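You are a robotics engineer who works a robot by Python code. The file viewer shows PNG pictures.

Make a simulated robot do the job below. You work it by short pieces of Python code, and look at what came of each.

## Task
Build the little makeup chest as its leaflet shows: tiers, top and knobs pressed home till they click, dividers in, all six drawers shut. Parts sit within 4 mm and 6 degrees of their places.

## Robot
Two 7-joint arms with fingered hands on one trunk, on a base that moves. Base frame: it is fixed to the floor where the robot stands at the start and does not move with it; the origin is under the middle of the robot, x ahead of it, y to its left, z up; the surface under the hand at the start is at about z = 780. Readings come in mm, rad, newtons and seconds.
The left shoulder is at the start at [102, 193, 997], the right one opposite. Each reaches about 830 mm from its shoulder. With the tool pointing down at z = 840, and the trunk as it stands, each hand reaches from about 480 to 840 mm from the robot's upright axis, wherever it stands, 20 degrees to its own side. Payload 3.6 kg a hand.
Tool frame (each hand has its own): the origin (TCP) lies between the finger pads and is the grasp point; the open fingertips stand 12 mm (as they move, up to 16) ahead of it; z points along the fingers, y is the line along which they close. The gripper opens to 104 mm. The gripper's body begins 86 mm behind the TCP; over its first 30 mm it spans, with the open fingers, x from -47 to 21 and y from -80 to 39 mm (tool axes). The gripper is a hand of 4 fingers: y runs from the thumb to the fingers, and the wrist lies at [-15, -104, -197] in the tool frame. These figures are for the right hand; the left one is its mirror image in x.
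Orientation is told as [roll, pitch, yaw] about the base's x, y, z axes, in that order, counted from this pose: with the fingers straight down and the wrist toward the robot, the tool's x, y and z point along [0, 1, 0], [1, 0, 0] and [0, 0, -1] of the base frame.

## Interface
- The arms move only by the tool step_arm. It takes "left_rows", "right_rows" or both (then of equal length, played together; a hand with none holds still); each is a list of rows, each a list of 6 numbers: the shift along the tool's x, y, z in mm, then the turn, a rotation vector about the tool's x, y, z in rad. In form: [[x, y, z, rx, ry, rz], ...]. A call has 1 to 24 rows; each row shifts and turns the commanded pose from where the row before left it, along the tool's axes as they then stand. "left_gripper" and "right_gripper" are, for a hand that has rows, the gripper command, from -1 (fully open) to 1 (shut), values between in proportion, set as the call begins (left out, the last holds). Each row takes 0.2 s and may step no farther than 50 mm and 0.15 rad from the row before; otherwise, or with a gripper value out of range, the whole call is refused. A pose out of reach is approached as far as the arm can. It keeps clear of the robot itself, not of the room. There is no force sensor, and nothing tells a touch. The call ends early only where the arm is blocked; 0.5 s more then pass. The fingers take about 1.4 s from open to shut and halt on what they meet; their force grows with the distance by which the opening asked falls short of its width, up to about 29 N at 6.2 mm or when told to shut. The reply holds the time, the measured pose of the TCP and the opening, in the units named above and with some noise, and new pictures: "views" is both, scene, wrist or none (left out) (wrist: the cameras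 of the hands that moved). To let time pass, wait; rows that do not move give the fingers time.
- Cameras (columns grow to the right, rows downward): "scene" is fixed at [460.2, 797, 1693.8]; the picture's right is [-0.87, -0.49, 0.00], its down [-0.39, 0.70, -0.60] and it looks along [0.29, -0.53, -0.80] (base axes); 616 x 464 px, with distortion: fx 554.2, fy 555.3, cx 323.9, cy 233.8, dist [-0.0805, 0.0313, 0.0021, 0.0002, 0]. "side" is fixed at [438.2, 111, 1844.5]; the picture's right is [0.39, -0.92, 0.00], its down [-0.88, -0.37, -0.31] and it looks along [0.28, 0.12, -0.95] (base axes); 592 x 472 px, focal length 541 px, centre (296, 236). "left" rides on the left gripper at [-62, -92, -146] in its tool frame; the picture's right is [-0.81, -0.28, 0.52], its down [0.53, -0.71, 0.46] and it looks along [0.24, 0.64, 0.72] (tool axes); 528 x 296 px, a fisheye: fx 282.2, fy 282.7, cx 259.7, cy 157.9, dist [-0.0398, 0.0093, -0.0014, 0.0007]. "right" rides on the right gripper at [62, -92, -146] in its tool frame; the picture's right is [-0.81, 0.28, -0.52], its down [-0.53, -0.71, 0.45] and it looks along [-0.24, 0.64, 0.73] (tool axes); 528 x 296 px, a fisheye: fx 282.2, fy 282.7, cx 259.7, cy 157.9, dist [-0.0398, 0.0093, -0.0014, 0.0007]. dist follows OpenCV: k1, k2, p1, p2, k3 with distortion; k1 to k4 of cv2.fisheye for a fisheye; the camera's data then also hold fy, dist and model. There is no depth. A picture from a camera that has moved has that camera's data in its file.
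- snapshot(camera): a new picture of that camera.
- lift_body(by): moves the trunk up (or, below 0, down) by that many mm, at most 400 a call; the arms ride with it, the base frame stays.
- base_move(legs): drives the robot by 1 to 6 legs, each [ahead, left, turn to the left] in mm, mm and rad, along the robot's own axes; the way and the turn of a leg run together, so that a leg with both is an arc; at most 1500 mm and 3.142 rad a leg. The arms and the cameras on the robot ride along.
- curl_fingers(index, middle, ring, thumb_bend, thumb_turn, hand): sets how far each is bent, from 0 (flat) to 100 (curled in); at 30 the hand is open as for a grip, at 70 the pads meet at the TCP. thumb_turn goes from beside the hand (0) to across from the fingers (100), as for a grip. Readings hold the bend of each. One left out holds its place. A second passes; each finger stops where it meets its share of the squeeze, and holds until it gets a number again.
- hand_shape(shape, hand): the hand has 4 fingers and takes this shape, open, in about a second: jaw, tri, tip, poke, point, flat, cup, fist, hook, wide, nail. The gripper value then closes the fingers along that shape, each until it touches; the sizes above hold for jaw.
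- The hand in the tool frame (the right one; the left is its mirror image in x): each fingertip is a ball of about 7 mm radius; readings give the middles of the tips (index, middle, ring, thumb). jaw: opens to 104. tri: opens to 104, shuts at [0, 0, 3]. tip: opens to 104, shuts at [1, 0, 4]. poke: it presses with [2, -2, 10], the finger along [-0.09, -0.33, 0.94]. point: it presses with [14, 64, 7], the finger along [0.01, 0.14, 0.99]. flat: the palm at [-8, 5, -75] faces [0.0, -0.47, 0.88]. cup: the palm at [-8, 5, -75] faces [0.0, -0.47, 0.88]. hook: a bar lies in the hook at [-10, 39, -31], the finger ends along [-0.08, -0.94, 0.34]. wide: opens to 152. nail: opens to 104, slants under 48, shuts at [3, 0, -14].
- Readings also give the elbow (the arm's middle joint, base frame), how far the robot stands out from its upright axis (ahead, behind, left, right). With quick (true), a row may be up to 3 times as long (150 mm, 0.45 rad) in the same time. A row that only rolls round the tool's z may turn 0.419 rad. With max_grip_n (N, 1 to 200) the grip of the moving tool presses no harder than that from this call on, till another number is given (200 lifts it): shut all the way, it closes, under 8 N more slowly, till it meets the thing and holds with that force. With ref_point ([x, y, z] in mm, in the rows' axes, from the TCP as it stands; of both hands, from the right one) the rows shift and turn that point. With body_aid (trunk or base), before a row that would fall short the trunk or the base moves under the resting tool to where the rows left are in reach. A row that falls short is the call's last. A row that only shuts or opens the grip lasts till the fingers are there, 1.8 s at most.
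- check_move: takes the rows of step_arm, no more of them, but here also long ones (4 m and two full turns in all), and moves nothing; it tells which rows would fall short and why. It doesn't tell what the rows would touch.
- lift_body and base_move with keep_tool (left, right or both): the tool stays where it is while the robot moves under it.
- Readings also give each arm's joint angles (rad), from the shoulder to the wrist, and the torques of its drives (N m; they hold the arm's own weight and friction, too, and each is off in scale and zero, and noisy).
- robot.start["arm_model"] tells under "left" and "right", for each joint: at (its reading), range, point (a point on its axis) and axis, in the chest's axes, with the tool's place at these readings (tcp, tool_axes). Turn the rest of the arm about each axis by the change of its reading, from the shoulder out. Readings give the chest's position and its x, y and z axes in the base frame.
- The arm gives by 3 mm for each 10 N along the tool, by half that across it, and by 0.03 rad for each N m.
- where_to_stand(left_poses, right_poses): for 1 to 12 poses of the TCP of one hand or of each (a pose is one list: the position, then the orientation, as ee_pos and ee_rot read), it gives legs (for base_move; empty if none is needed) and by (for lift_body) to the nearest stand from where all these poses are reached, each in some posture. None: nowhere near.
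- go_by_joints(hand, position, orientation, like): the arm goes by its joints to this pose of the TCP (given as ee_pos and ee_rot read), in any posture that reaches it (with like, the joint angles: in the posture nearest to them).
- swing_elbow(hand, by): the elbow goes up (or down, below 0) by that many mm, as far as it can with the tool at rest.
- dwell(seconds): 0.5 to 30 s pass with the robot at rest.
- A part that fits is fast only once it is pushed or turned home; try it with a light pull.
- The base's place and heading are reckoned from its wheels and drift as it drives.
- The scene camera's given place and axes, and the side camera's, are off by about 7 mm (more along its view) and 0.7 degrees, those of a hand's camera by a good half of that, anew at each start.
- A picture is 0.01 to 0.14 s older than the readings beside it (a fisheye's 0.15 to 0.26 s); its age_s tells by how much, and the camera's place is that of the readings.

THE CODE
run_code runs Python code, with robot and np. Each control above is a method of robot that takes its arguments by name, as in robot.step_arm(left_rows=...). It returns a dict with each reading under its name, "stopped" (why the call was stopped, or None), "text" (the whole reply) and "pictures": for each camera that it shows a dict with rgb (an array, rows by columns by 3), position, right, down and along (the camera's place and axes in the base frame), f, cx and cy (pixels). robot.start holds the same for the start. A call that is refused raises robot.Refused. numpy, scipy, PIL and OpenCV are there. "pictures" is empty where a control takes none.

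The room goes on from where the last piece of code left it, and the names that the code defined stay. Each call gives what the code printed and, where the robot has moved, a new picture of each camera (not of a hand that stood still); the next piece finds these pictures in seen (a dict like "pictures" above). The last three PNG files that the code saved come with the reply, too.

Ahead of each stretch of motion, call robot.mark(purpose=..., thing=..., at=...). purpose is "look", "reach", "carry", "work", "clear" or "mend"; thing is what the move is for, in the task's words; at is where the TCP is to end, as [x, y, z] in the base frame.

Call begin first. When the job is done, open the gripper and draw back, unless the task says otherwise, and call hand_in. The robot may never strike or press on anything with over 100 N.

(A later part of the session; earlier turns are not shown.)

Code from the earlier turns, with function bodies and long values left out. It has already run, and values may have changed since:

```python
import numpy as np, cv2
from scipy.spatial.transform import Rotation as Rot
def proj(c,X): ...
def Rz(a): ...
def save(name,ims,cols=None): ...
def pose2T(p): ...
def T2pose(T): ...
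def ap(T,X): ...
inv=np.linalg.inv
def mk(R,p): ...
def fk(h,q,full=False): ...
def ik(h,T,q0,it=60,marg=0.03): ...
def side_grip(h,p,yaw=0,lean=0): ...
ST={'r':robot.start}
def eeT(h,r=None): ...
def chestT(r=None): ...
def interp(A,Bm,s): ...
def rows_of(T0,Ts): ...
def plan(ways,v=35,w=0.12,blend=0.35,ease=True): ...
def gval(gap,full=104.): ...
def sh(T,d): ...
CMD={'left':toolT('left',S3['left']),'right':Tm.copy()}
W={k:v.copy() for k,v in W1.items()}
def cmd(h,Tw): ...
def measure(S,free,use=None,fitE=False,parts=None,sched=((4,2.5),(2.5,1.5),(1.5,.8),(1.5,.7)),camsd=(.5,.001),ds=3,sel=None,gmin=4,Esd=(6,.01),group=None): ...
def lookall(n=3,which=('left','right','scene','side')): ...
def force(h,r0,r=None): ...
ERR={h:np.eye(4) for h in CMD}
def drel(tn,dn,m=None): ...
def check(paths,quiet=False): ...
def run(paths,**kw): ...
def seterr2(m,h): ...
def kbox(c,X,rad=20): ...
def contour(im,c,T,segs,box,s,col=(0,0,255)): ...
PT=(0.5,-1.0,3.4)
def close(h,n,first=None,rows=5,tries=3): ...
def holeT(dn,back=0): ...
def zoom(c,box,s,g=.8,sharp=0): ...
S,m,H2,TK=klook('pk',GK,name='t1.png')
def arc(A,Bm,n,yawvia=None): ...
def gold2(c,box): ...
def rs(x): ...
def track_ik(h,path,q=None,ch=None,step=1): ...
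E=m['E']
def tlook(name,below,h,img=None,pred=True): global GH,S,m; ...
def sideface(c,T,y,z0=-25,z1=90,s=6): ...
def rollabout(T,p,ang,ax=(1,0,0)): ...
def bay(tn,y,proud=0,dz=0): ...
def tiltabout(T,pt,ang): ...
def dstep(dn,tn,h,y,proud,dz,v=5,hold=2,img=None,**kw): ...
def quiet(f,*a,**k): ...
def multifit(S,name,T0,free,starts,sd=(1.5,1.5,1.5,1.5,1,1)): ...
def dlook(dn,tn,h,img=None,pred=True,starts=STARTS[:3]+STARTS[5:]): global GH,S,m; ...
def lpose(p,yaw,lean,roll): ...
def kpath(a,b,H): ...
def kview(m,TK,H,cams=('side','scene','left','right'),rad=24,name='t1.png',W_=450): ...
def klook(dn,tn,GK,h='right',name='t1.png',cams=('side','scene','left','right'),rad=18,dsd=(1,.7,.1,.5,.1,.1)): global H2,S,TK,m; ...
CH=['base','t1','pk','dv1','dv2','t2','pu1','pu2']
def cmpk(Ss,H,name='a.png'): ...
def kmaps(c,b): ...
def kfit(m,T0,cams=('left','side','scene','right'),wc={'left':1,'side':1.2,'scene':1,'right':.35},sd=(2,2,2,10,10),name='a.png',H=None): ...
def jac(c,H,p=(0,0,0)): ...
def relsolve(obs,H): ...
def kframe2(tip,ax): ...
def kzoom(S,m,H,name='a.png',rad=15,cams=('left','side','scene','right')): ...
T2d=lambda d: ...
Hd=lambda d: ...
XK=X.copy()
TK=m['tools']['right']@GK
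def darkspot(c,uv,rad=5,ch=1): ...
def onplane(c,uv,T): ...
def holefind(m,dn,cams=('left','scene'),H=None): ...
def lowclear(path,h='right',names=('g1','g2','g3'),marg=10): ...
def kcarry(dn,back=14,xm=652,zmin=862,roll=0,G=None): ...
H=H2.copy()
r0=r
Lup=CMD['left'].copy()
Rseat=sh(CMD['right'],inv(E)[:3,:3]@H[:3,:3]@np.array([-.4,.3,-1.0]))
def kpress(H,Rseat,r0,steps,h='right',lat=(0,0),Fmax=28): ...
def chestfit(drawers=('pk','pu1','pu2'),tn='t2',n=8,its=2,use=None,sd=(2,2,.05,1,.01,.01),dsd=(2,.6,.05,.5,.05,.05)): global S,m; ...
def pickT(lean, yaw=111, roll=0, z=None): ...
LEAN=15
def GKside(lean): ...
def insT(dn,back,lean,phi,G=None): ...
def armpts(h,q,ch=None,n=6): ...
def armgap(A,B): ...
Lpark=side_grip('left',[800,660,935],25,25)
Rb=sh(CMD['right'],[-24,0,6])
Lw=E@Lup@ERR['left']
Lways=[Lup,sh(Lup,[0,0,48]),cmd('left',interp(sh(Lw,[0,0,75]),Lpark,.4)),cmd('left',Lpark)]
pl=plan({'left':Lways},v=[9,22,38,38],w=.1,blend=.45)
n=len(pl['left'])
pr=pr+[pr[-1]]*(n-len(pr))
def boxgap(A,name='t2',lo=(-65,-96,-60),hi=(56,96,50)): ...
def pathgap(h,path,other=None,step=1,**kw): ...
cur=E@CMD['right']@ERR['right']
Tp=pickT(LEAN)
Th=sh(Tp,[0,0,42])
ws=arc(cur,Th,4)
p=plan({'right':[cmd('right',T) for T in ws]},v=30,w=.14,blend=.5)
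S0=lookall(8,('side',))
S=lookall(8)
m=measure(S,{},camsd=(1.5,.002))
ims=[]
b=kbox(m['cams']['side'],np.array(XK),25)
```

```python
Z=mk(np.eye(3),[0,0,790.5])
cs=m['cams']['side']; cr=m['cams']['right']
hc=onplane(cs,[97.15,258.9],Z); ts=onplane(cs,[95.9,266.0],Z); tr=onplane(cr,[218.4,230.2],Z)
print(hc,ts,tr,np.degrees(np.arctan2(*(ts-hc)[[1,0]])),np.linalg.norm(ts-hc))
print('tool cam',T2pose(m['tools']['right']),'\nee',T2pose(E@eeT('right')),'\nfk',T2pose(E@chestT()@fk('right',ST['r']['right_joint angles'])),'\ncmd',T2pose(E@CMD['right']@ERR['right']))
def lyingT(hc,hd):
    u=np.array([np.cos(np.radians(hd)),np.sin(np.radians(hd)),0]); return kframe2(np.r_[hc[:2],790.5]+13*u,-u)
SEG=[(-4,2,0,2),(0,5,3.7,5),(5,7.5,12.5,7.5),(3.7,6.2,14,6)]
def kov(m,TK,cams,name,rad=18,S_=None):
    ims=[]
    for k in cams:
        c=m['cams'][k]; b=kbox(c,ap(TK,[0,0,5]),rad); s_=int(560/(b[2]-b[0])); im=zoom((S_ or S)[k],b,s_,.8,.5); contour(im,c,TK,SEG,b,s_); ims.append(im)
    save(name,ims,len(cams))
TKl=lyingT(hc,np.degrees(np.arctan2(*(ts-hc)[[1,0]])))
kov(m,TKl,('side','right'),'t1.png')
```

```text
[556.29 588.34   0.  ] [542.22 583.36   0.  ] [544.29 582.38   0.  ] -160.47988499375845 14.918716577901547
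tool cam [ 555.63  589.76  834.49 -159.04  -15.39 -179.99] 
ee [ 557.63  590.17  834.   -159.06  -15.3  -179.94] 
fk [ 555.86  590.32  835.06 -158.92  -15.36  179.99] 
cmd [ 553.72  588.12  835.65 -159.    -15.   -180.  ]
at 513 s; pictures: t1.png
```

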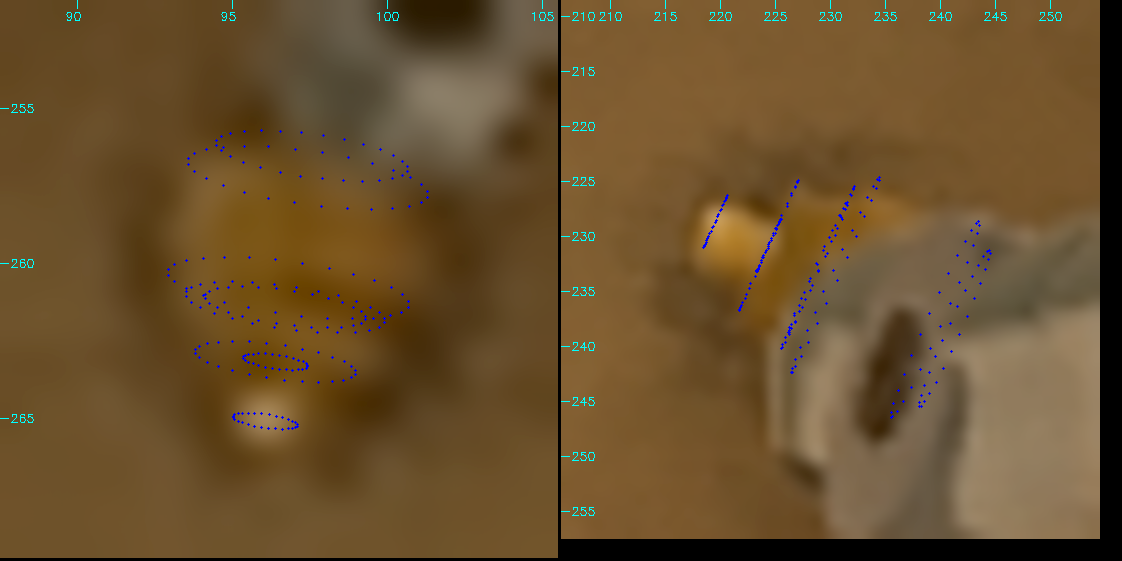

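```python
seterr2(m,'right')
u=np.array([np.cos(np.radians(200)),np.sin(np.radians(200)),0]); HC=np.array([556.3,586.8,790.5])
XK=HC-1.7*u
Tp=pickT(LEAN,110,0,z=797)
r0=ST['r']
r=run(plan({'right':[cmd('right',sh(Tp,[0,0,10])),cmd('right',Tp)]},v=[14,5]),hold=2); print(force('right',r0))
S=lookall(8); m=measure(S,{},camsd=(1.5,.002),use=['side','scene','left'])
c=dict(m['cams'].get('right',{}))
m=measure(S,{},camsd=(1.5,.002))
Tt=m['tools']['right']; print('pinch',ap(Tt,PT),'tips',ap(Tt,r['right_fingertips'])[[0,3]])
kov(m,lyingT(HC,200),('side','right'),'t2.png',rad=26)
```

```text
t514.2 right pos [558.5 592.4 800.6] err [ 0.96  0.54 -0.37] [-0.47  0.08 -0.11] gap 27.4 q [2.08, -0.02, -1.85, 1.25, 2.28, -0.98, -0.86] elb [547.7, 261.3, 1069.5]
[-0.25 -0.18 -0.26]
n 5549 med 0.173
cams {'side': [0.1, -0.09, 0.05, 0.0, -0.0, 0.01], 'scene': [-0.01, -0.09, -0.03, 0.0, 0.0, -0.01], 'left': [0.27, 0.95, -0.44, 0.0, 0.07, 0.05]} E [-0.  0. -0.]
n 5549 med 0.173
cams {'left': [0.27, 0.95, -0.44, 0.0, 0.07, 0.05], 'right': [0.0, 0.0, 0.0, 0.0, 0.0, 0.0], 'scene': [-0.01, -0.09, -0.03, 0.0, 0.0, -0.01], 'side': [0.1, -0.09, 0.05, 0.0, -0.0, 0.01]} E [-0.  0. -0.]
pinch [556.88 587.1  797.38] tips [[549.4  607.67 796.22]
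 [565.65 567.08 797.14]]
at 514 s; pictures: scene, right, side, t2.png
```

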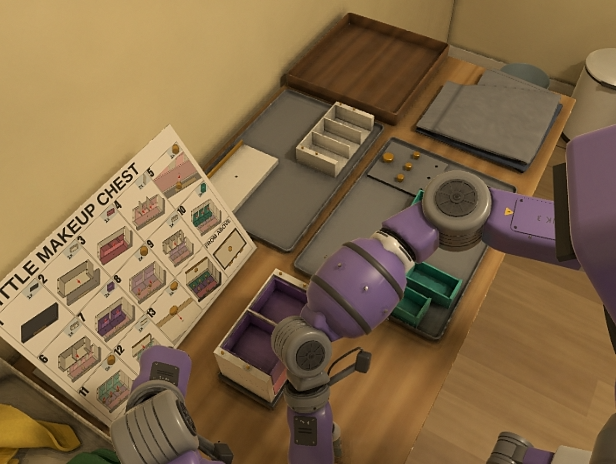

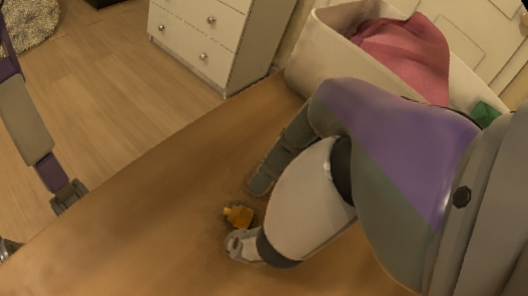

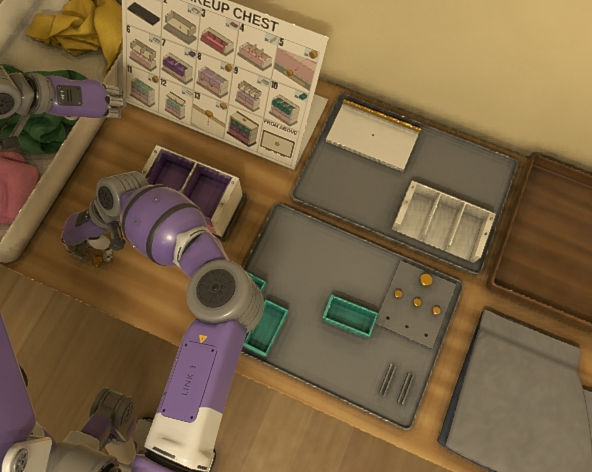

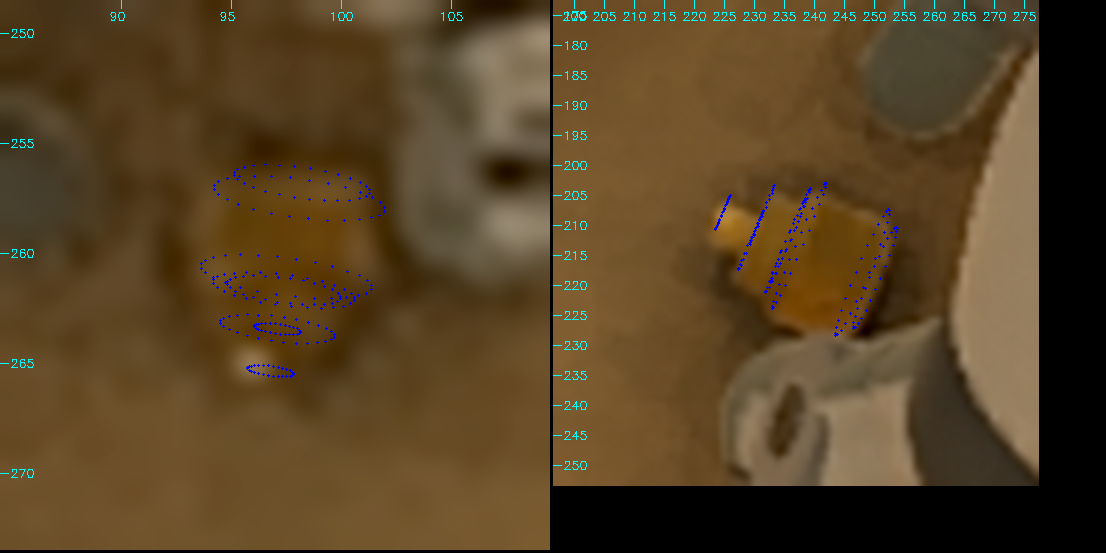

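```python
r0=ST['r']
T=sh(CMD['right'],np.r_[-.5*u[:2],0]+[.25,-.7,-5.5])
r=run(plan({'right':[T]},v=2,ease=False),hold=2); print(force('right',r0),r['right_fingertips'])
S=lookall(6); m=measure(S,{},camsd=(1.5,.002))
Tt=m['tools']['right']; print('pinch',ap(Tt,PT),'tips',ap(Tt,r['right_fingertips'])[[0,3]])
kov(m,lyingT(HC,200),('side','right'),'t1.png',rad=26)
```

```text
t515.3 right pos [558.6 591.8 796. ] err [0.34 0.47 0.53] [-0.47  0.08 -0.11] gap 27.4 q [2.07, -0.02, -1.85, 1.24, 2.27, -0.98, -0.86] elb [544.6, 262.3, 1063.4]
[ 0.46 -0.16  0.88] [[0.3, 20.9, 4.4], [-8.3, -4.0, -47.1], [-25.2, -7.2, -55.4], [-1.0, -22.8, 3.4]]
n 5538 med 0.171
cams {'left': [0.63, 1.02, -0.31, -0.02, 0.06, 0.04], 'right': [0.0, 0.0, 0.0, 0.0, 0.0, 0.0], 'scene': [-0.01, -0.1, -0.03, 0.0, 0.0, -0.01], 'side': [0.11, -0.09, 0.05, 0.0, -0.0, 0.01]} E [-0.  0. -0.]
pinch [557.31 587.13 792.95] tips [[549.78 607.68 791.77]
 [566.11 567.13 792.73]]
at 515 s; pictures: scene, right, side, t1.png
```

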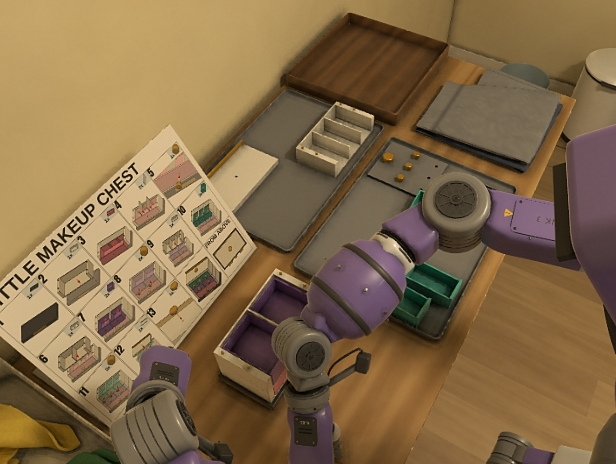

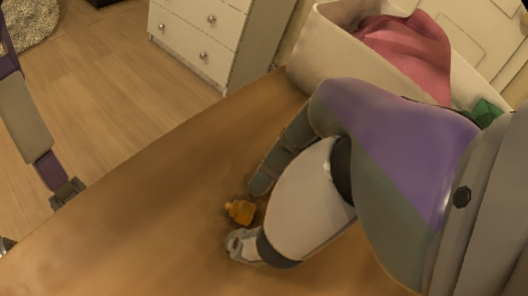

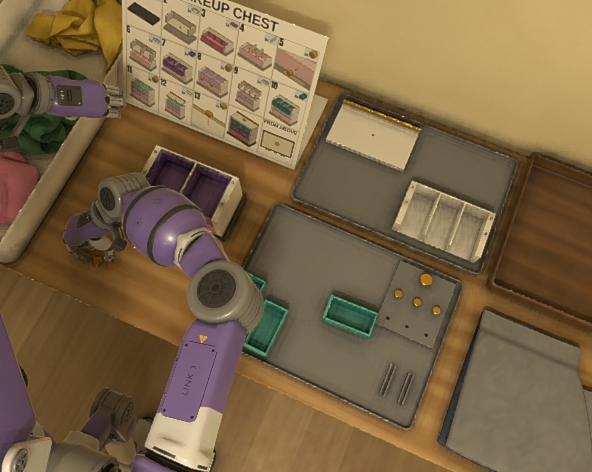

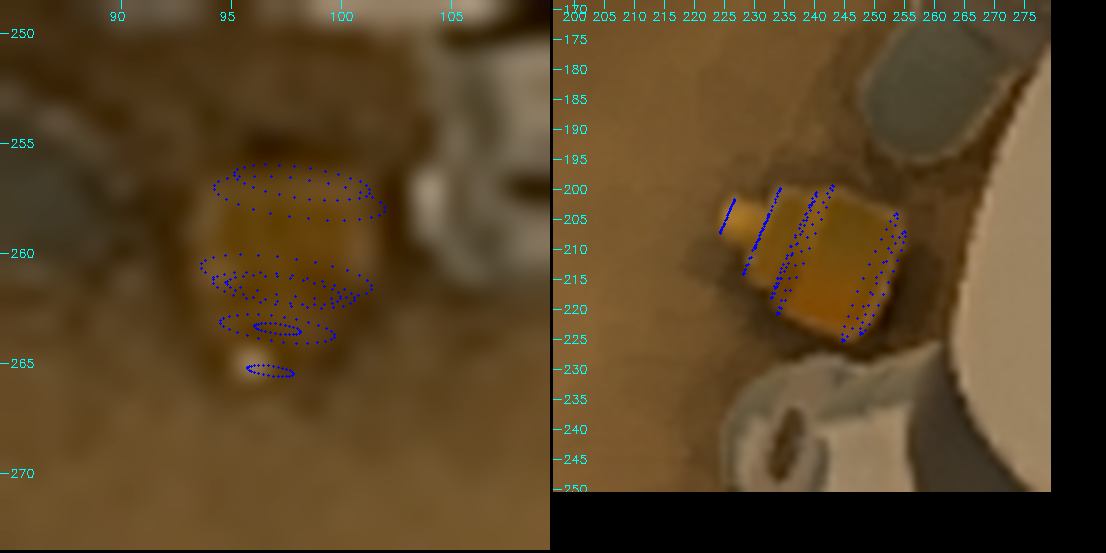

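```python
r=run(plan({'right':[sh(CMD['right'],[0,0,-2.3])]},v=1.5,ease=False),hold=0); print(force('right',r0))
r=close('right',7,rows=8); print(force('right',r0))
S=lookall(6); m=measure(S,{},camsd=(1.5,.002))
Tt=m['tools']['right']; print('pinch',ap(Tt,PT),'tips',ap(Tt,r['right_fingertips'])[[0,3]])
kov(m,lyingT(HC,200),('side','right'),'t2.png',rad=26)
```

```text
t516.2 right pos [558.2 593.9 792.3] err [-0.06  2.57 -0.87] [-0.38  0.17 -0.16] gap 27.4 q [2.06, -0.02, -1.85, 1.23, 2.27, -0.98, -0.87] elb [548.9, 261.4, 1059.9]
[ 0.91 -0.19  0.13]
gap 9.4 [[1.1, 12.3, 4.2], [-8.2, -3.0, -57.2], [-25.5, -4.8, -66.4], [-0.1, -12.9, 3.4]]
[ 0.03  0.04 -0.34]
n 5557 med 0.169
cams {'left': [0.64, 1.01, -0.33, -0.02, 0.06, 0.04], 'right': [0.0, 0.0, 0.0, 0.0, 0.0, 0.0], 'scene': [-0.01, -0.1, -0.03, 0.0, 0.0, -0.01], 'side': [0.11, -0.09, 0.05, 0.0, -0.0, 0.01]} E [-0.  0. -0.]
pinch [558.64 587.74 790.95] tips [[553.39 599.98 790.24]
 [563.22 576.74 790.88]]
at 519 s; pictures: scene, right, side, t2.png
```

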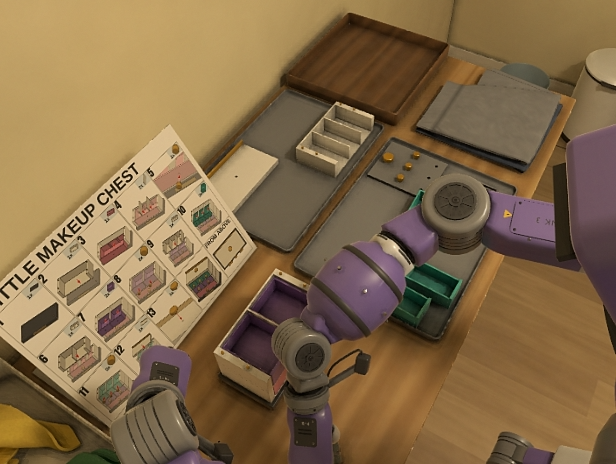

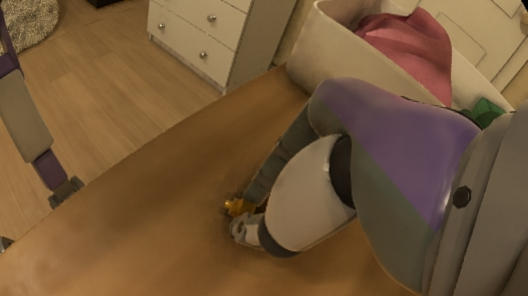

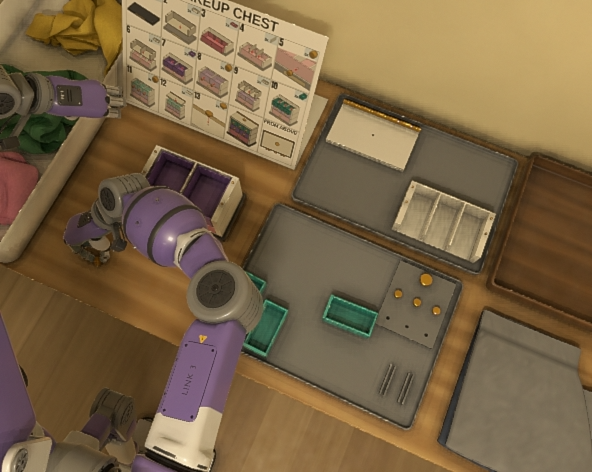

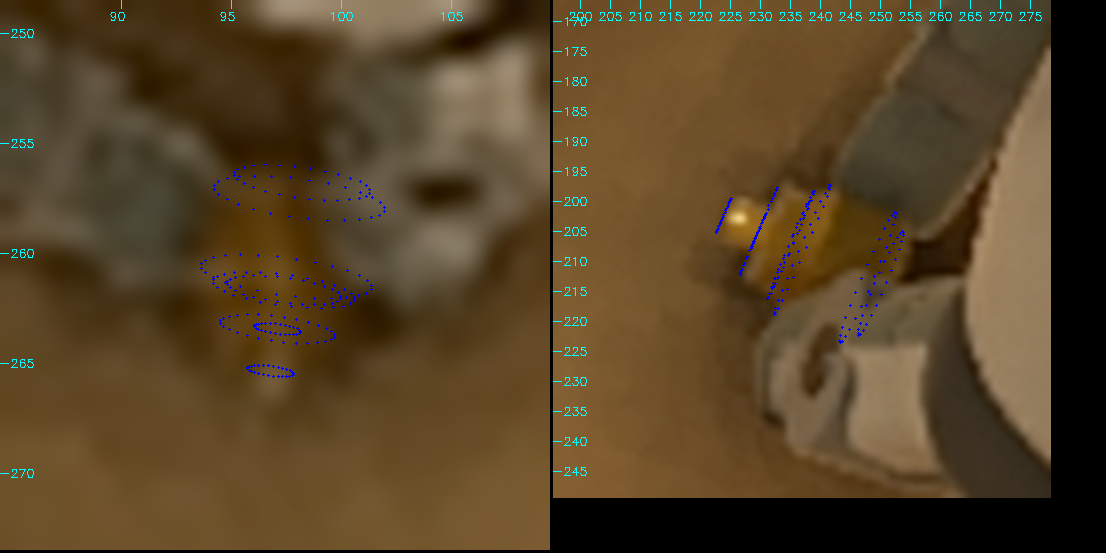

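```python
C=CMD['right']
robot.mark(purpose='carry',thing='small knob for the right purple drawer',at=insT('pu1',0,LEAN,70)[:3,3].round().tolist())
r=run(plan({'right':[sh(C,[0,0,8]),sh(C,[0,0,45])]},v=[5,16]),hold=2,max_grip_n=9); print(r['right_fingertips'])
S=lookall(6); m=measure(S,{},camsd=(1.5,.002)); Tt=m['tools']['right']
a=np.radians(LEAN); st=np.array([np.cos(a),0,np.sin(a)])
GS=kframe2(np.array([0.5,-.3,4.0])+14.7*st,-st)
kov(m,Tt@GS,('side','right'),'t1.png',rad=20)
```

```text
t520.2 right pos [558.7 593.5 837.5] err [ 0.44  2.17 -0.67] [-0.54  0.11 -0.16] gap 9.6 q [2.14, -0.0, -1.81, 1.28, 2.3, -1.02, -0.81] elb [548.1, 253.9, 1087.9]
[[0.9, 11.2, 3.7], [-8.2, -2.9, -56.8], [-25.3, -4.5, -66.2], [-0.3, -12.4, 2.7]]
n 5423 med 0.17
cams {'left': [0.56, 1.08, -0.31, -0.02, 0.07, 0.03], 'right': [0.0, 0.0, 0.0, 0.0, 0.0, 0.0], 'scene': [0.02, -0.07, -0.03, 0.0, 0.0, -0.01], 'side': [0.11, -0.09, 0.08, 0.0, -0.0, 0.01]} E [-0.  0. -0.]
at 520 s; pictures: scene, right, side, t1.png
```

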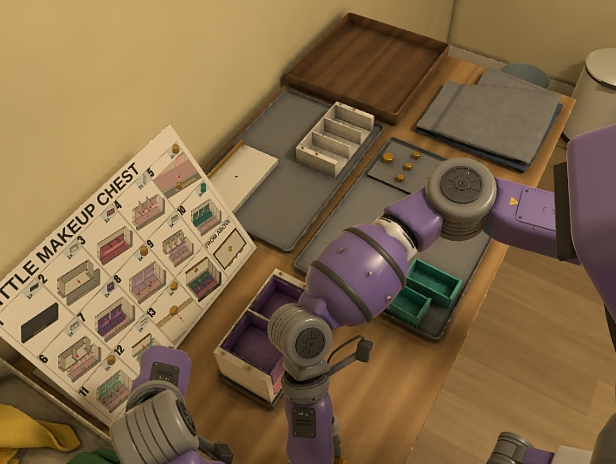

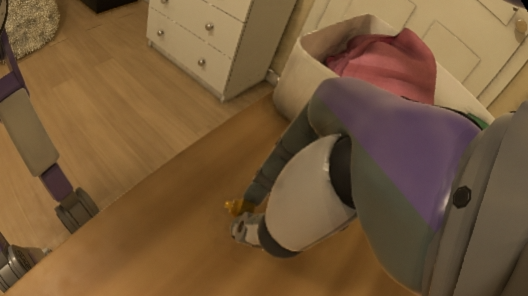

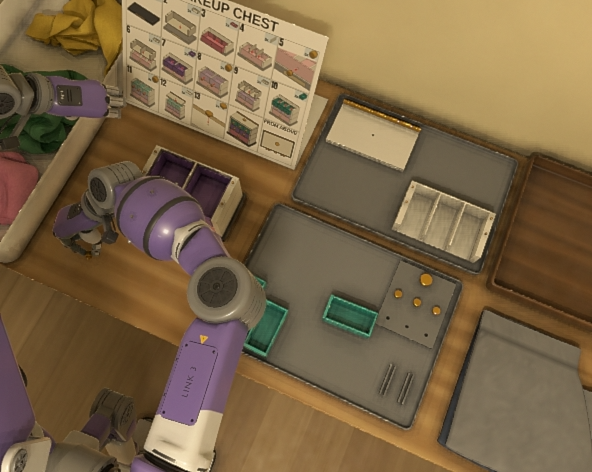

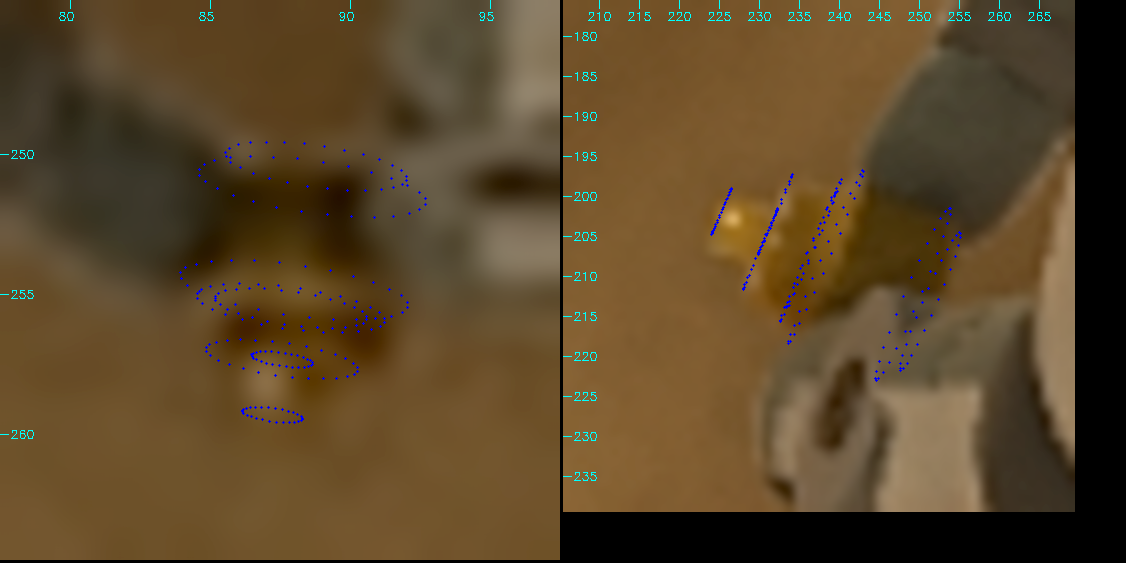

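```python
GS=kframe2(np.array([0.5,-.3,4.0])+14.7*st+[0,-.7,0],-(st+[0,-.03,0]))
PHI=70
ERR['right']=mk(np.eye(3),[0,0,0])
T2=pose2T(W['t2']); W['pu1']=T2pose(T2@mk(np.eye(3),[-50.7,-39.7,4.0]))
cur=E@CMD['right']; Ti=insT('pu1',14,LEAN,PHI,GS); Tpre=sh(Ti,[-22,-4,4])
ws=arc(cur,Tpre,6,-200)
for i,s in enumerate(np.linspace(0,1,7)[1:]):
    ws[i][:3,3]=cur[:3,3]*(1-s)+Tpre[:3,3]*s+np.sin(np.pi*s)*np.array([-5,-10,12])
pr=plan({'right':[cmd('right',T) for T in ws+[Ti]]},v=[30]*6+[9],w=.14,blend=.5)['right']; n=len(pr); print(n)
Lst=T2@side_grip('left',[8,0,26],0,15)
pl=plan({'left':[cmd('left',T) for T in(interp(Lpark,sh(Lst,[0,0,70]),.6),sh(Lst,[0,0,52]),Lst)]},v=[36,30,13],w=.1,blend=.45)['left']; print(len(pl))
pl=[CMD['left']]*(n-len(pl))+pl
check({'left':pl,'right':pr}); pathgap('right',pr,pl,step=2)
print([np.round((E@T)[:3,3]).tolist() for T in pl[-12:]])
```

```text
31
12
31 rows: every row is in reach
0 [560.0, 584.0, 840.0] chest (52, 14) arm (104, 14, 21) table 39 q [2.2, 0.0, -1.8, 1.3, 2.3, -1.0, -0.7]
2 [565.0, 569.0, 845.0] chest (57, 14) arm (112, 15, 21) table 44 q [2.3, 0.1, -1.9, 1.5, 2.2, -0.8, -0.4]
4 [571.0, 555.0, 849.0] chest (49, 15) arm (119, 15, 21) table 48 q [2.4, 0.1, -2.1, 1.6, 2.2, -0.7, -0.1]
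6 [576.0, 541.0, 854.0] chest (34, 16) arm (129, 15, 21) table 53 q [2.5, 0.1, -2.2, 1.6, 2.2, -0.6, 0.2]
8 [582.0, 527.0, 858.0] chest (19, 16) arm (142, 15, 21) table 57 q [2.6, 0.0, -2.3, 1.7, 2.2, -0.6, 0.5]
10 [588.0, 513.0, 861.0] chest (7, 16) arm (133, 21, 21) table 57 q [2.7, 0.0, -2.3, 1.7, 2.3, -0.6, 0.7]
12 [594.0, 500.0, 864.0] chest (-2, 16) arm (126, 21, 21) table 57 q [2.7, 0.0, -2.4, 1.7, 2.4, -0.6, 0.9]
14 [601.0, 488.0, 867.0] chest (-6, 16) arm (130, 21, 21) table 56 q [2.7, 0.0, -2.4, 1.7, 2.5, -0.7, 1.0]
16 [608.0, 476.0, 869.0] chest (-7, 16) arm (144, 21, 15) table 54 q [2.8, 0.0, -2.5, 1.7, 2.6, -0.7, 1.2]
18 [615.0, 464.0, 870.0] chest (-4, 16) arm (154, 21, 15) table 52 q [2.8, 0.1, -2.5, 1.7, 2.7, -0.6, 1.3]
20 [622.0, 453.0, 870.0] chest (2, 16) arm (129, 21, 16) table 49 q [2.8, 0.2, -2.5, 1.8, 2.7, -0.6, 1.5]
22 [629.0, 442.0, 871.0] chest (11, 16) arm (96, 21, 16) table 46 q [2.7, 0.3, -2.5, 1.8, 2.6, -0.5, 1.8]
24 [637.0, 432.0, 871.0] chest (20, 16) arm (79, 21, 16) table 43 q [2.7, 0.4, -2.5, 1.9, 2.5, -0.4, 2.1]
26 [645.0, 421.0, 870.0] chest (19, 20) arm (81, 17, 16) table 40 q [2.7, 0.5, -2.5, 2.0, 2.1, -0.2, 2.6]
28 [657.0, 419.0, 868.0] chest (6, 20) arm (70, 18, 16) table 37 q [2.7, 0.5, -2.5, 2.0, 1.9, -0.2, 2.9]
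30 [670.0, 421.0, 866.0] chest (-6, 20) arm (54, 20, 19) table 35 q [2.7, 0.5, -2.5, 2.0, 2.0, -0.2, 2.9]
[[795.0, 642.0, 937.0], [788.0, 610.0, 938.0], [781.0, 578.0, 938.0], [774.0, 547.0, 937.0], [767.0, 519.0, 934.0], [761.0, 493.0, 928.0], [757.0, 474.0, 921.0], [755.0, 465.0, 911.0], [755.0, 464.0, 900.0], [755.0, 464.0, 888.0], [755.0, 464.0, 876.0], [755.0, 464.0, 870.0]]
at 520 s; pictures: scene, side
```

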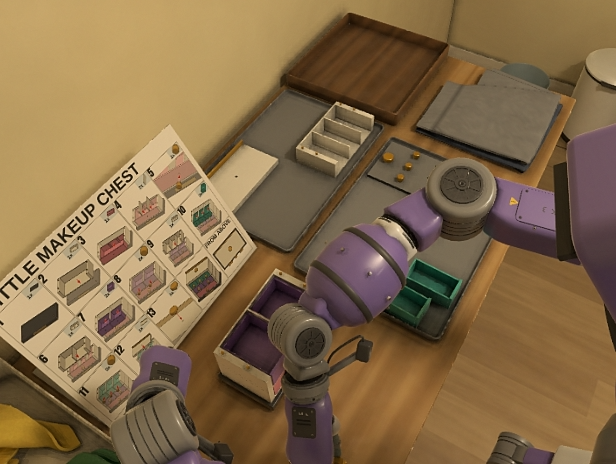

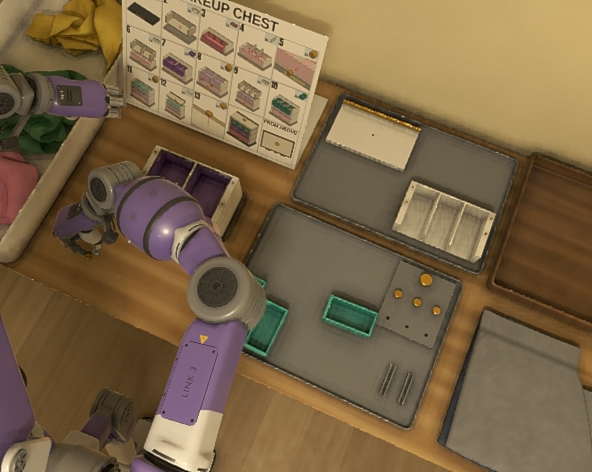

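```python
def rollpath(A,B,n,sign,bulge=(0,0,0),pb=(0,0,0)):
    "A->B as swing of tool z plus a twist about it, twist of the given sign"
    za,zb=A[:3,2],B[:3,2]; ss=np.linspace(0,1,n+1); Rs=[A[:3,:3]]
    for s in ss[1:]:
        z=za*(1-s)+zb*s+np.sin(np.pi*s)*np.array(bulge); z/=np.linalg.norm(z); z0=Rs[-1][:,2]; ax=np.cross(z0,z)
        Rs.append(Rot.from_rotvec(ax/max(np.linalg.norm(ax),1e-9)*np.arcsin(min(1,np.linalg.norm(ax)))).as_matrix()@Rs[-1])
    D=Rs[-1].T@B[:3,:3]; th=np.arctan2(D[1,0],D[0,0])
    if sign and np.sign(th)!=sign: th+=sign*2*np.pi
    print('twist',np.degrees(th))
    return [mk(R@Rz(th*s),A[:3,3]*(1-s)+B[:3,3]*s+np.sin(np.pi*s)*np.array(pb)) for R,s in zip(Rs[1:],ss[1:])]
ws=rollpath(cur,Tpre,8,+1,(0.2,0,0),(5,0,15))
pr=plan({'right':[cmd('right',T) for T in ws+[Ti]]},v=[30]*8+[9],w=.14,blend=.5)['right']; n=len(pr); print(n)
pl=plan({'left':[cmd('left',T) for T in(interp(Lpark,sh(Lst,[0,0,70]),.6),sh(Lst,[0,0,52]),Lst)]},v=[36,30,13],w=.1,blend=.45)['left']
pl=[CMD['left']]*(n-len(pl))+pl
check({'left':pl,'right':pr}); pathgap('right',pr,pl,step=2)
```

```text
twist 215.75043330456816
33
33 rows: every row is in reach
0 [560.0, 585.0, 840.0] chest (54, 14) arm (106, 14, 21) table 39 q [2.2, 0.0, -1.8, 1.4, 2.3, -0.9, -0.7]
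2 [567.0, 573.0, 845.0] chest (65, 14) arm (115, 15, 21) table 44 q [2.3, 0.1, -2.0, 1.6, 2.1, -0.6, -0.4]
4 [574.0, 562.0, 850.0] chest (61, 16) arm (126, 15, 21) table 49 q [2.6, 0.1, -2.3, 1.8, 1.9, -0.2, 0.1]
6 [581.0, 550.0, 855.0] chest (49, 16) arm (132, 16, 21) table 54 q [2.8, -0.1, -2.5, 2.0, 2.7, 0.3, -0.2]
8 [588.0, 539.0, 859.0] chest (39, 16) arm (143, 16, 21) table 60 q [2.8, -0.0, -2.5, 2.1, 2.8, 0.5, -0.2]
10 [594.0, 528.0, 863.0] chest (29, 19) arm (165, 16, 16) table 59 q [2.7, 0.1, -2.5, 2.2, 2.8, 0.7, -0.3]
12 [601.0, 516.0, 866.0] chest (23, 19) arm (185, 16, 16) table 57 q [2.6, 0.2, -2.5, 2.2, 2.8, 1.0, -0.2]
14 [607.0, 505.0, 868.0] chest (20, 19) arm (201, 19, 16) table 56 q [2.5, 0.3, -2.5, 2.3, 2.8, 1.2, -0.1]
16 [613.0, 493.0, 870.0] chest (21, 19) arm (199, 21, 2) table -27 q [0.5, -0.4, -0.5, 2.3, 2.8, 1.3, -2.5]
18 [618.0, 482.0, 872.0] chest (19, 19) arm (215, 21, 21) table -27 q [0.5, -0.4, -0.5, 2.3, 2.8, 1.4, -2.2]
20 [624.0, 470.0, 872.0] chest (19, 19) arm (218, 20, 16) table -26 q [0.6, -0.4, -0.4, 2.3, 2.8, 1.5, -2.0]
22 [630.0, 458.0, 873.0] chest (22, 19) arm (186, 20, 16) table -24 q [0.6, -0.4, -0.4, 2.3, 2.8, 1.7, -1.8]
24 [635.0, 446.0, 872.0] chest (29, 19) arm (147, 20, 19) table -20 q [0.7, -0.4, -0.4, 2.3, 2.8, 1.8, -1.5]
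26 [640.0, 434.0, 872.0] chest (33, 20) arm (117, 20, 20) table -16 q [0.8, -0.4, -0.4, 2.2, 2.8, 2.0, -1.3]
28 [646.0, 422.0, 871.0] chest (30, 20) arm (100, 20, 20) table -17 q [0.8, -0.4, -0.3, 2.2, 2.8, 2.0, -1.1]
30 [657.0, 419.0, 868.0] chest (19, 20) arm (85, 20, 20) table -15 q [0.8, -0.4, -0.3, 2.2, 2.8, 2.0, -1.1]
32 [670.0, 421.0, 866.0] chest (7, 20) arm (70, 20, 19) table -11 q [0.8, -0.4, -0.3, 2.1, 2.8, 2.0, -1.1]
at 520 s; pictures: scene, side
```

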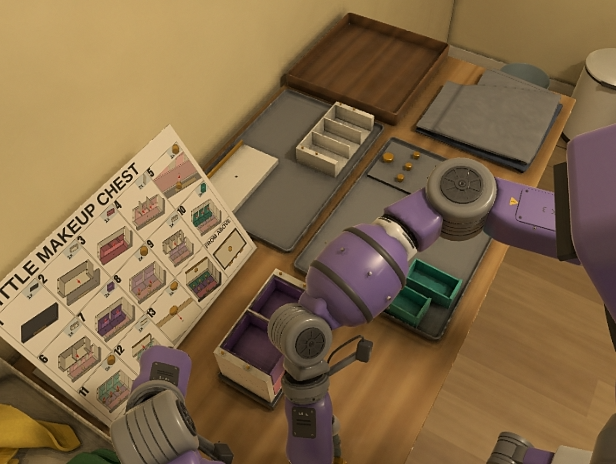

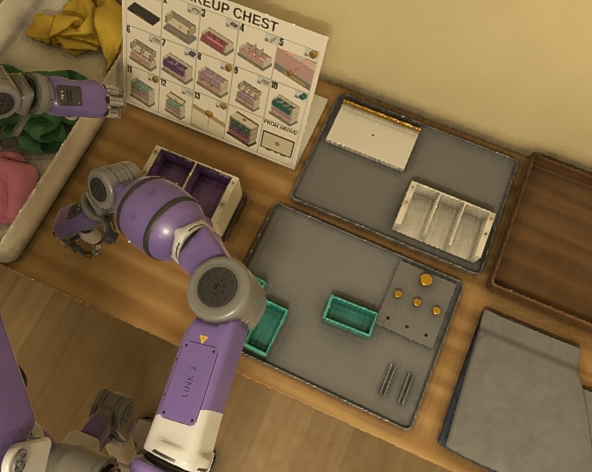

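```python
qa=np.array(ST['r']['right_joint angles']); ch=chestT()
qb,e=ik('right',inv(ch)@cmd('right',Tpre),np.array([1.6,.66,-1.1,1.95,1.25,-1.2,2.85])); print(qb,e)
ws=[]
for s in np.linspace(0,1,9)[1:]:
    T=E@ch@fk('right',qa*(1-s)+qb*s); P=cur[:3,3]*(1-s)+Tpre[:3,3]*s+np.sin(np.pi*s)*np.array([0,0,15]); print(T[:3,3].round(),P.round(),T[:3,2])
    ws.append(mk(T[:3,:3],P))
ws[-1]=Tpre
pr=plan({'right':[cmd('right',T) for T in ws+[Ti]]},v=[30]*8+[9],w=.14,blend=.5)['right']; n=len(pr); print(n)
pl=plan({'left':[cmd('left',T) for T in(interp(Lpark,sh(Lst,[0,0,70]),.6),sh(Lst,[0,0,52]),Lst)]},v=[36,30,13],w=.1,blend=.45)['left']
pl=[CMD['left']]*(n-len(pl))+pl
check({'left':pl,'right':pr}); pathgap('right',pr,pl,step=2)
o=robot.check_move(right_rows=rows_of(CMD['right'],pr[::2]+[sh(Ti,[20,0,0])])); print(o['text'],[k for k in o])
```

```text
[ 1.54  0.74 -1.05  2.06  1.25 -1.25  2.97] 5.763672263282478e-05
[540. 572. 844.] [570. 567. 848.] [-0.47 -0.12 -0.87]
[530. 559. 851.] [581. 545. 857.] [-0.66 -0.04 -0.75]
[530. 548. 858.] [592. 524. 864.] [-0.78  0.12 -0.62]
[541. 537. 863.] [603. 503. 869.] [-0.79  0.35 -0.5 ]
[561. 522. 866.] [614. 481. 872.] [-0.68  0.6  -0.41]
[588. 498. 867.] [625. 460. 873.] [-0.45  0.82 -0.36]
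[619. 463. 868.] [637. 438. 872.] [-0.11  0.93 -0.34]
[648. 417. 870.] [648. 417. 870.] [ 0.27  0.9  -0.34]
29
29 rows: every row is in reach
0 [560.0, 584.0, 840.0] chest (47, 14) arm (101, 11, 15) table 39 q [2.1, 0.0, -1.8, 1.3, 2.3, -1.0, -0.8]
2 [568.0, 570.0, 846.0] chest (34, 14) arm (105, 11, 15) table 45 q [2.2, 0.0, -1.9, 1.2, 2.4, -1.0, -0.6]
4 [575.0, 556.0, 852.0] chest (21, 15) arm (116, 11, 15) table 51 q [2.2, 0.1, -1.9, 1.2, 2.4, -1.0, -0.4]
6 [583.0, 542.0, 858.0] chest (5, 15) arm (128, 14, 16) table 52 q [2.2, 0.1, -1.9, 1.3, 2.5, -1.0, -0.1]
8 [590.0, 528.0, 863.0] chest (-8, 15) arm (136, 15, 16) table 50 q [2.3, 0.2, -2.0, 1.3, 2.5, -1.0, 0.1]
10 [597.0, 514.0, 866.0] chest (-16, 15) arm (148, 15, 16) table 48 q [2.3, 0.2, -2.1, 1.4, 2.6, -0.9, 0.3]
12 [604.0, 500.0, 869.0] chest (-21, 15) arm (164, 21, 15) table 46 q [2.4, 0.3, -2.1, 1.5, 2.6, -0.8, 0.5]
14 [611.0, 487.0, 871.0] chest (-21, 15) arm (174, 21, 15) table 45 q [2.4, 0.3, -2.2, 1.5, 2.7, -0.7, 0.8]
16 [618.0, 474.0, 872.0] chest (-17, 15) arm (188, 21, 16) table 43 q [2.5, 0.4, -2.3, 1.6, 2.7, -0.6, 1.0]
18 [625.0, 461.0, 873.0] chest (-8, 15) arm (157, 21, 16) table 42 q [2.6, 0.4, -2.4, 1.7, 2.8, -0.5, 1.2]
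20 [632.0, 448.0, 872.0] chest (4, 15) arm (117, 21, 16) table 41 q [2.7, 0.4, -2.5, 1.8, 2.8, -0.4, 1.4]
22 [638.0, 435.0, 872.0] chest (17, 16) arm (90, 21, 16) table 40 q [2.7, 0.4, -2.5, 1.9, 2.6, -0.3, 1.9]
24 [645.0, 423.0, 871.0] chest (19, 20) arm (83, 17, 16) table 39 q [2.7, 0.5, -2.5, 2.0, 2.1, -0.2, 2.6]
26 [657.0, 419.0, 869.0] chest (6, 20) arm (70, 18, 16) table 37 q [2.7, 0.5, -2.5, 2.0, 1.9, -0.2, 2.9]
28 [670.0, 421.0, 866.0] chest (-6, 20) arm (54, 20, 19) table 35 q [2.7, 0.5, -2.5, 2.0, 2.0, -0.3, 2.9]
every row is in reach
right fingertips at the last pose, as now bent (base frame): [[692.0, 421.0, 854.0], [667.0, 372.0, 887.0], [648.0, 371.0, 891.0], [692.0, 429.0, 876.0]] ['stopped', 'text', 'every row is in reach', 'right fingertips at the last pose, as now bent (base frame)', 'pictures']
at 520 s; pictures: scene, side
```

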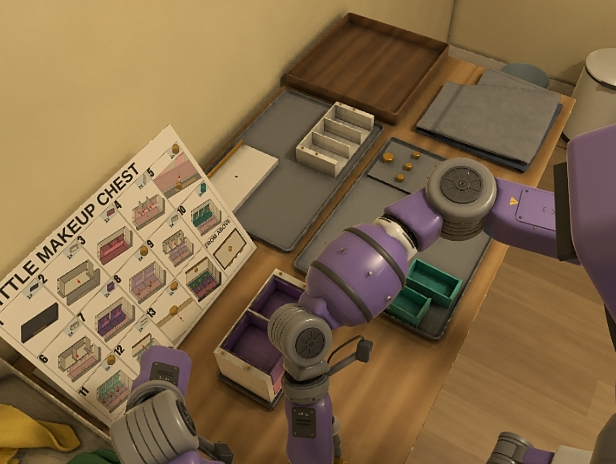

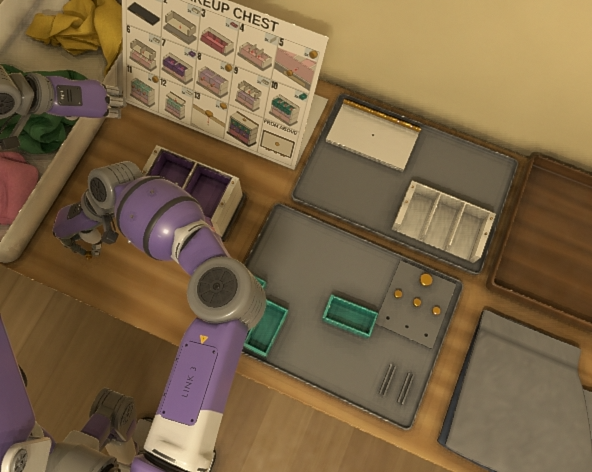

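```python
ws=[]
for s in np.linspace(0,1,9)[1:]:
    T=E@ch@fk('right',qa*(1-s)+qb*s); P=cur[:3,3]*(1-s)+Tpre[:3,3]*s+np.sin(np.pi*s)*np.array([0,0,15])
    Pm=T[:3,3]*.8+P*.2; Pm[2]=P[2]+6*np.sin(np.pi*s); Pm[1]=.5*T[1,3]+.5*P[1]
    ws.append(mk(T[:3,:3],Pm))
ws[-1]=Tpre
pr=plan({'right':[cmd('right',T) for T in ws+[Ti]]},v=[30]*8+[9],w=.14,blend=.5)['right']; n=len(pr); print(n)
pl=plan({'left':[cmd('left',T) for T in(interp(Lpark,sh(Lst,[0,0,70]),.6),sh(Lst,[0,0,52]),Lst)]},v=[36,30,13],w=.1,blend=.45)['left']
pl=[CMD['left']]*(n-len(pl))+pl
check({'left':pl,'right':pr}); pathgap('right',pr,pl,step=2,lo=(-53,-96,-60))
```

```text
29
29 rows: every row is in reach
0 [556.0, 585.0, 840.0] chest (61, 14) arm (103, 11, 15) table 39 q [2.1, 0.0, -1.8, 1.3, 2.3, -1.0, -0.8]
2 [548.0, 572.0, 848.0] chest (61, 14) arm (113, 14, 21) table 47 q [2.2, 0.1, -1.9, 1.3, 2.4, -1.0, -0.5]
4 [543.0, 561.0, 856.0] chest (59, 14) arm (124, 15, 21) table 55 q [2.2, 0.1, -1.9, 1.4, 2.4, -0.9, -0.3]
6 [541.0, 549.0, 862.0] chest (57, 15) arm (137, 15, 21) table 56 q [2.3, 0.2, -2.0, 1.5, 2.5, -0.9, -0.0]
8 [543.0, 539.0, 868.0] chest (50, 15) arm (155, 15, 21) table 56 q [2.3, 0.2, -2.0, 1.5, 2.5, -0.8, 0.2]
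10 [547.0, 528.0, 872.0] chest (43, 15) arm (161, 21, 21) table 54 q [2.4, 0.2, -2.1, 1.6, 2.6, -0.7, 0.4]
12 [556.0, 518.0, 875.0] chest (38, 15) arm (169, 21, 21) table 52 q [2.4, 0.3, -2.2, 1.7, 2.6, -0.7, 0.6]
14 [567.0, 506.0, 877.0] chest (35, 15) arm (181, 21, 15) table 50 q [2.5, 0.3, -2.3, 1.7, 2.7, -0.6, 0.8]
16 [580.0, 494.0, 877.0] chest (34, 15) arm (190, 21, 15) table 48 q [2.6, 0.3, -2.4, 1.8, 2.8, -0.5, 1.0]
18 [595.0, 479.0, 877.0] chest (35, 15) arm (158, 21, 16) table 46 q [2.6, 0.3, -2.5, 1.9, 2.8, -0.4, 1.2]
20 [610.0, 463.0, 876.0] chest (37, 15) arm (116, 21, 16) table 44 q [2.7, 0.4, -2.5, 1.9, 2.8, -0.3, 1.5]
22 [626.0, 445.0, 874.0] chest (41, 16) arm (88, 21, 16) table 42 q [2.7, 0.4, -2.5, 2.0, 2.6, -0.2, 1.9]
24 [641.0, 426.0, 871.0] chest (35, 20) arm (85, 17, 16) table 40 q [2.7, 0.5, -2.5, 2.0, 2.1, -0.2, 2.7]
26 [657.0, 419.0, 869.0] chest (18, 20) arm (70, 18, 16) table 37 q [2.7, 0.5, -2.5, 2.0, 1.9, -0.2, 2.9]
28 [670.0, 421.0, 866.0] chest (6, 20) arm (54, 20, 19) table 35 q [2.7, 0.5, -2.5, 2.0, 2.0, -0.3, 2.9]
at 520 s; pictures: scene, side
```

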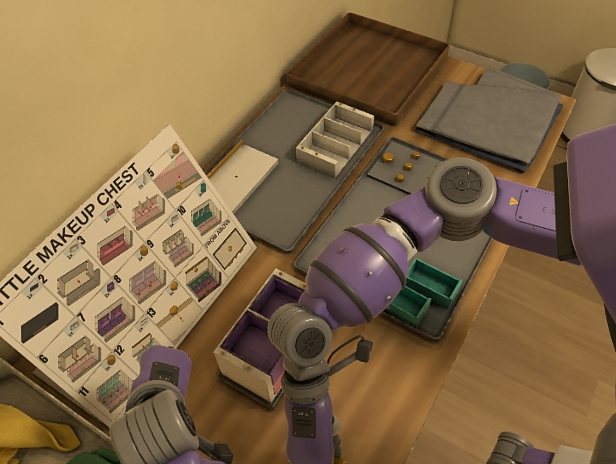

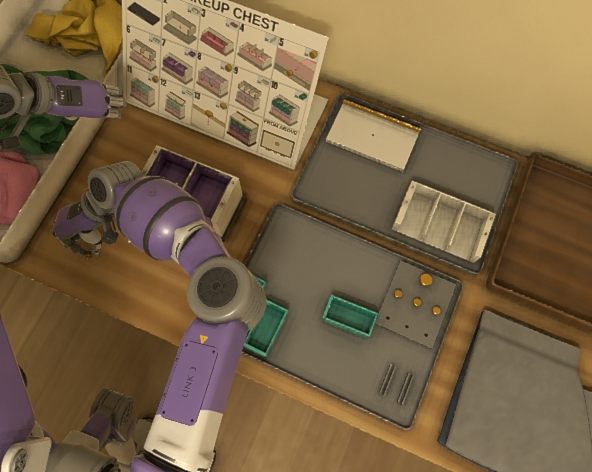

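```python
r=run({'left':pl,'right':pr},hold=2); print(r['right_fingertips'])
def klook2(dn,tn,G,name,cams=('side','scene','left','right'),rad=18,dsd=(.5,.5,.05,.2,.05,.05),h='right'):
    global S,m,H2,TK
    S=lookall(8); m=measure(S,{dn:list(dsd),tn:[.5,.4,.05,.2,.01,.01]},camsd=(1.5,.002),group={tn:[k for k in CH if k!=dn and k!=tn]})
    H2=pose2T(m['W'][dn])@inv(pose2T(W[dn]))@holeT(dn); TK=m['tools'][h]@G; drel(tn,dn,m)
    print('tip (up,left,out)',ap(inv(H2)@TK,[0,0,-4.]),'axis',(inv(H2)@TK)[:3,2])
    ims=[];ims2=[]
    for k in cams:
        c=m['cams'][k]; b=kbox(c,(ap(TK,[0,0,4])+H2[:3,3])/2,rad); s_=max(int(450/max(b[2]-b[0],b[3]-b[1],1)),1)
        im=zoom(S[k],b,s_,.7,.5); im0=im.copy(); contour(im,c,TK,SEG[:3],b,s_); contour(im,c,H2,[(0,2.25,0,2.25)],b,s_,(0,255,0)); ims+=[im0];ims2+=[im]
    save(name,ims+ims2,len(cams))
klook2('pu1','t2',GS,'t2.png')
```

```text
t526.9 left pos [756.8 465.5 870.4] err [ 1.45 -2.48 -0.02] [ 0.03 -0.22 -0.19] gap 31.4 q [1.67, 0.48, -0.9, 1.44, 1.4, -1.31, -0.92] elb [497.6, 733.2, 979.8]
t526.9 right pos [671.3 425.4 864.8] err [ 0.84  0.84 -1.44] [-0.34  0.42  0.21] gap 9.6 q [2.6, 0.54, -2.39, 1.96, 1.84, -0.35, 2.94] elb [496.4, 83.1, 1198.1]
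[[0.9, 11.2, 3.7], [-8.2, -2.9, -56.8], [-25.3, -4.5, -66.2], [-0.3, -12.4, 2.7]]
n 6595 med 0.212
pu1 [696.38 424.34 846.67  -0.51  -0.01   0.  ] d [ 0.44  0.03  0.03 -0.08 -0.01 -0.01] sd [0.13 0.17 0.05 0.12 0.05 0.05]
t2 [747.11 463.73 842.62  -0.52  -0.     0.01] d [ 0.18  0.09 -0.03 -0.09 -0.    0.  ] sd [0.12 0.11 0.05 0.04 0.01 0.01]
cams {'left': [1.48, 1.37, 0.75, 0.1, 0.08, -0.11], 'right': [-2.35, -1.29, 0.67, -0.15, 0.14, 0.03], 'scene': [0.09, 0.02, -0.04, 0.01, 0.0, -0.02], 'side': [0.03, -0.07, -0.1, 0.0, -0.0, 0.01]} E [0. 0. 0.]
rel [-50.38 -39.85   4.06   0.01  -0.01  -0.01] back bottom [ 46.22 -39.83   4.07] back top [ 46.22 -39.82  37.07]
tip (up,left,out) [-0.93  3.04  8.25] axis [ 0.01 -0.    1.  ]
at 527 s; pictures: scene, right, left, side, t2.png
```

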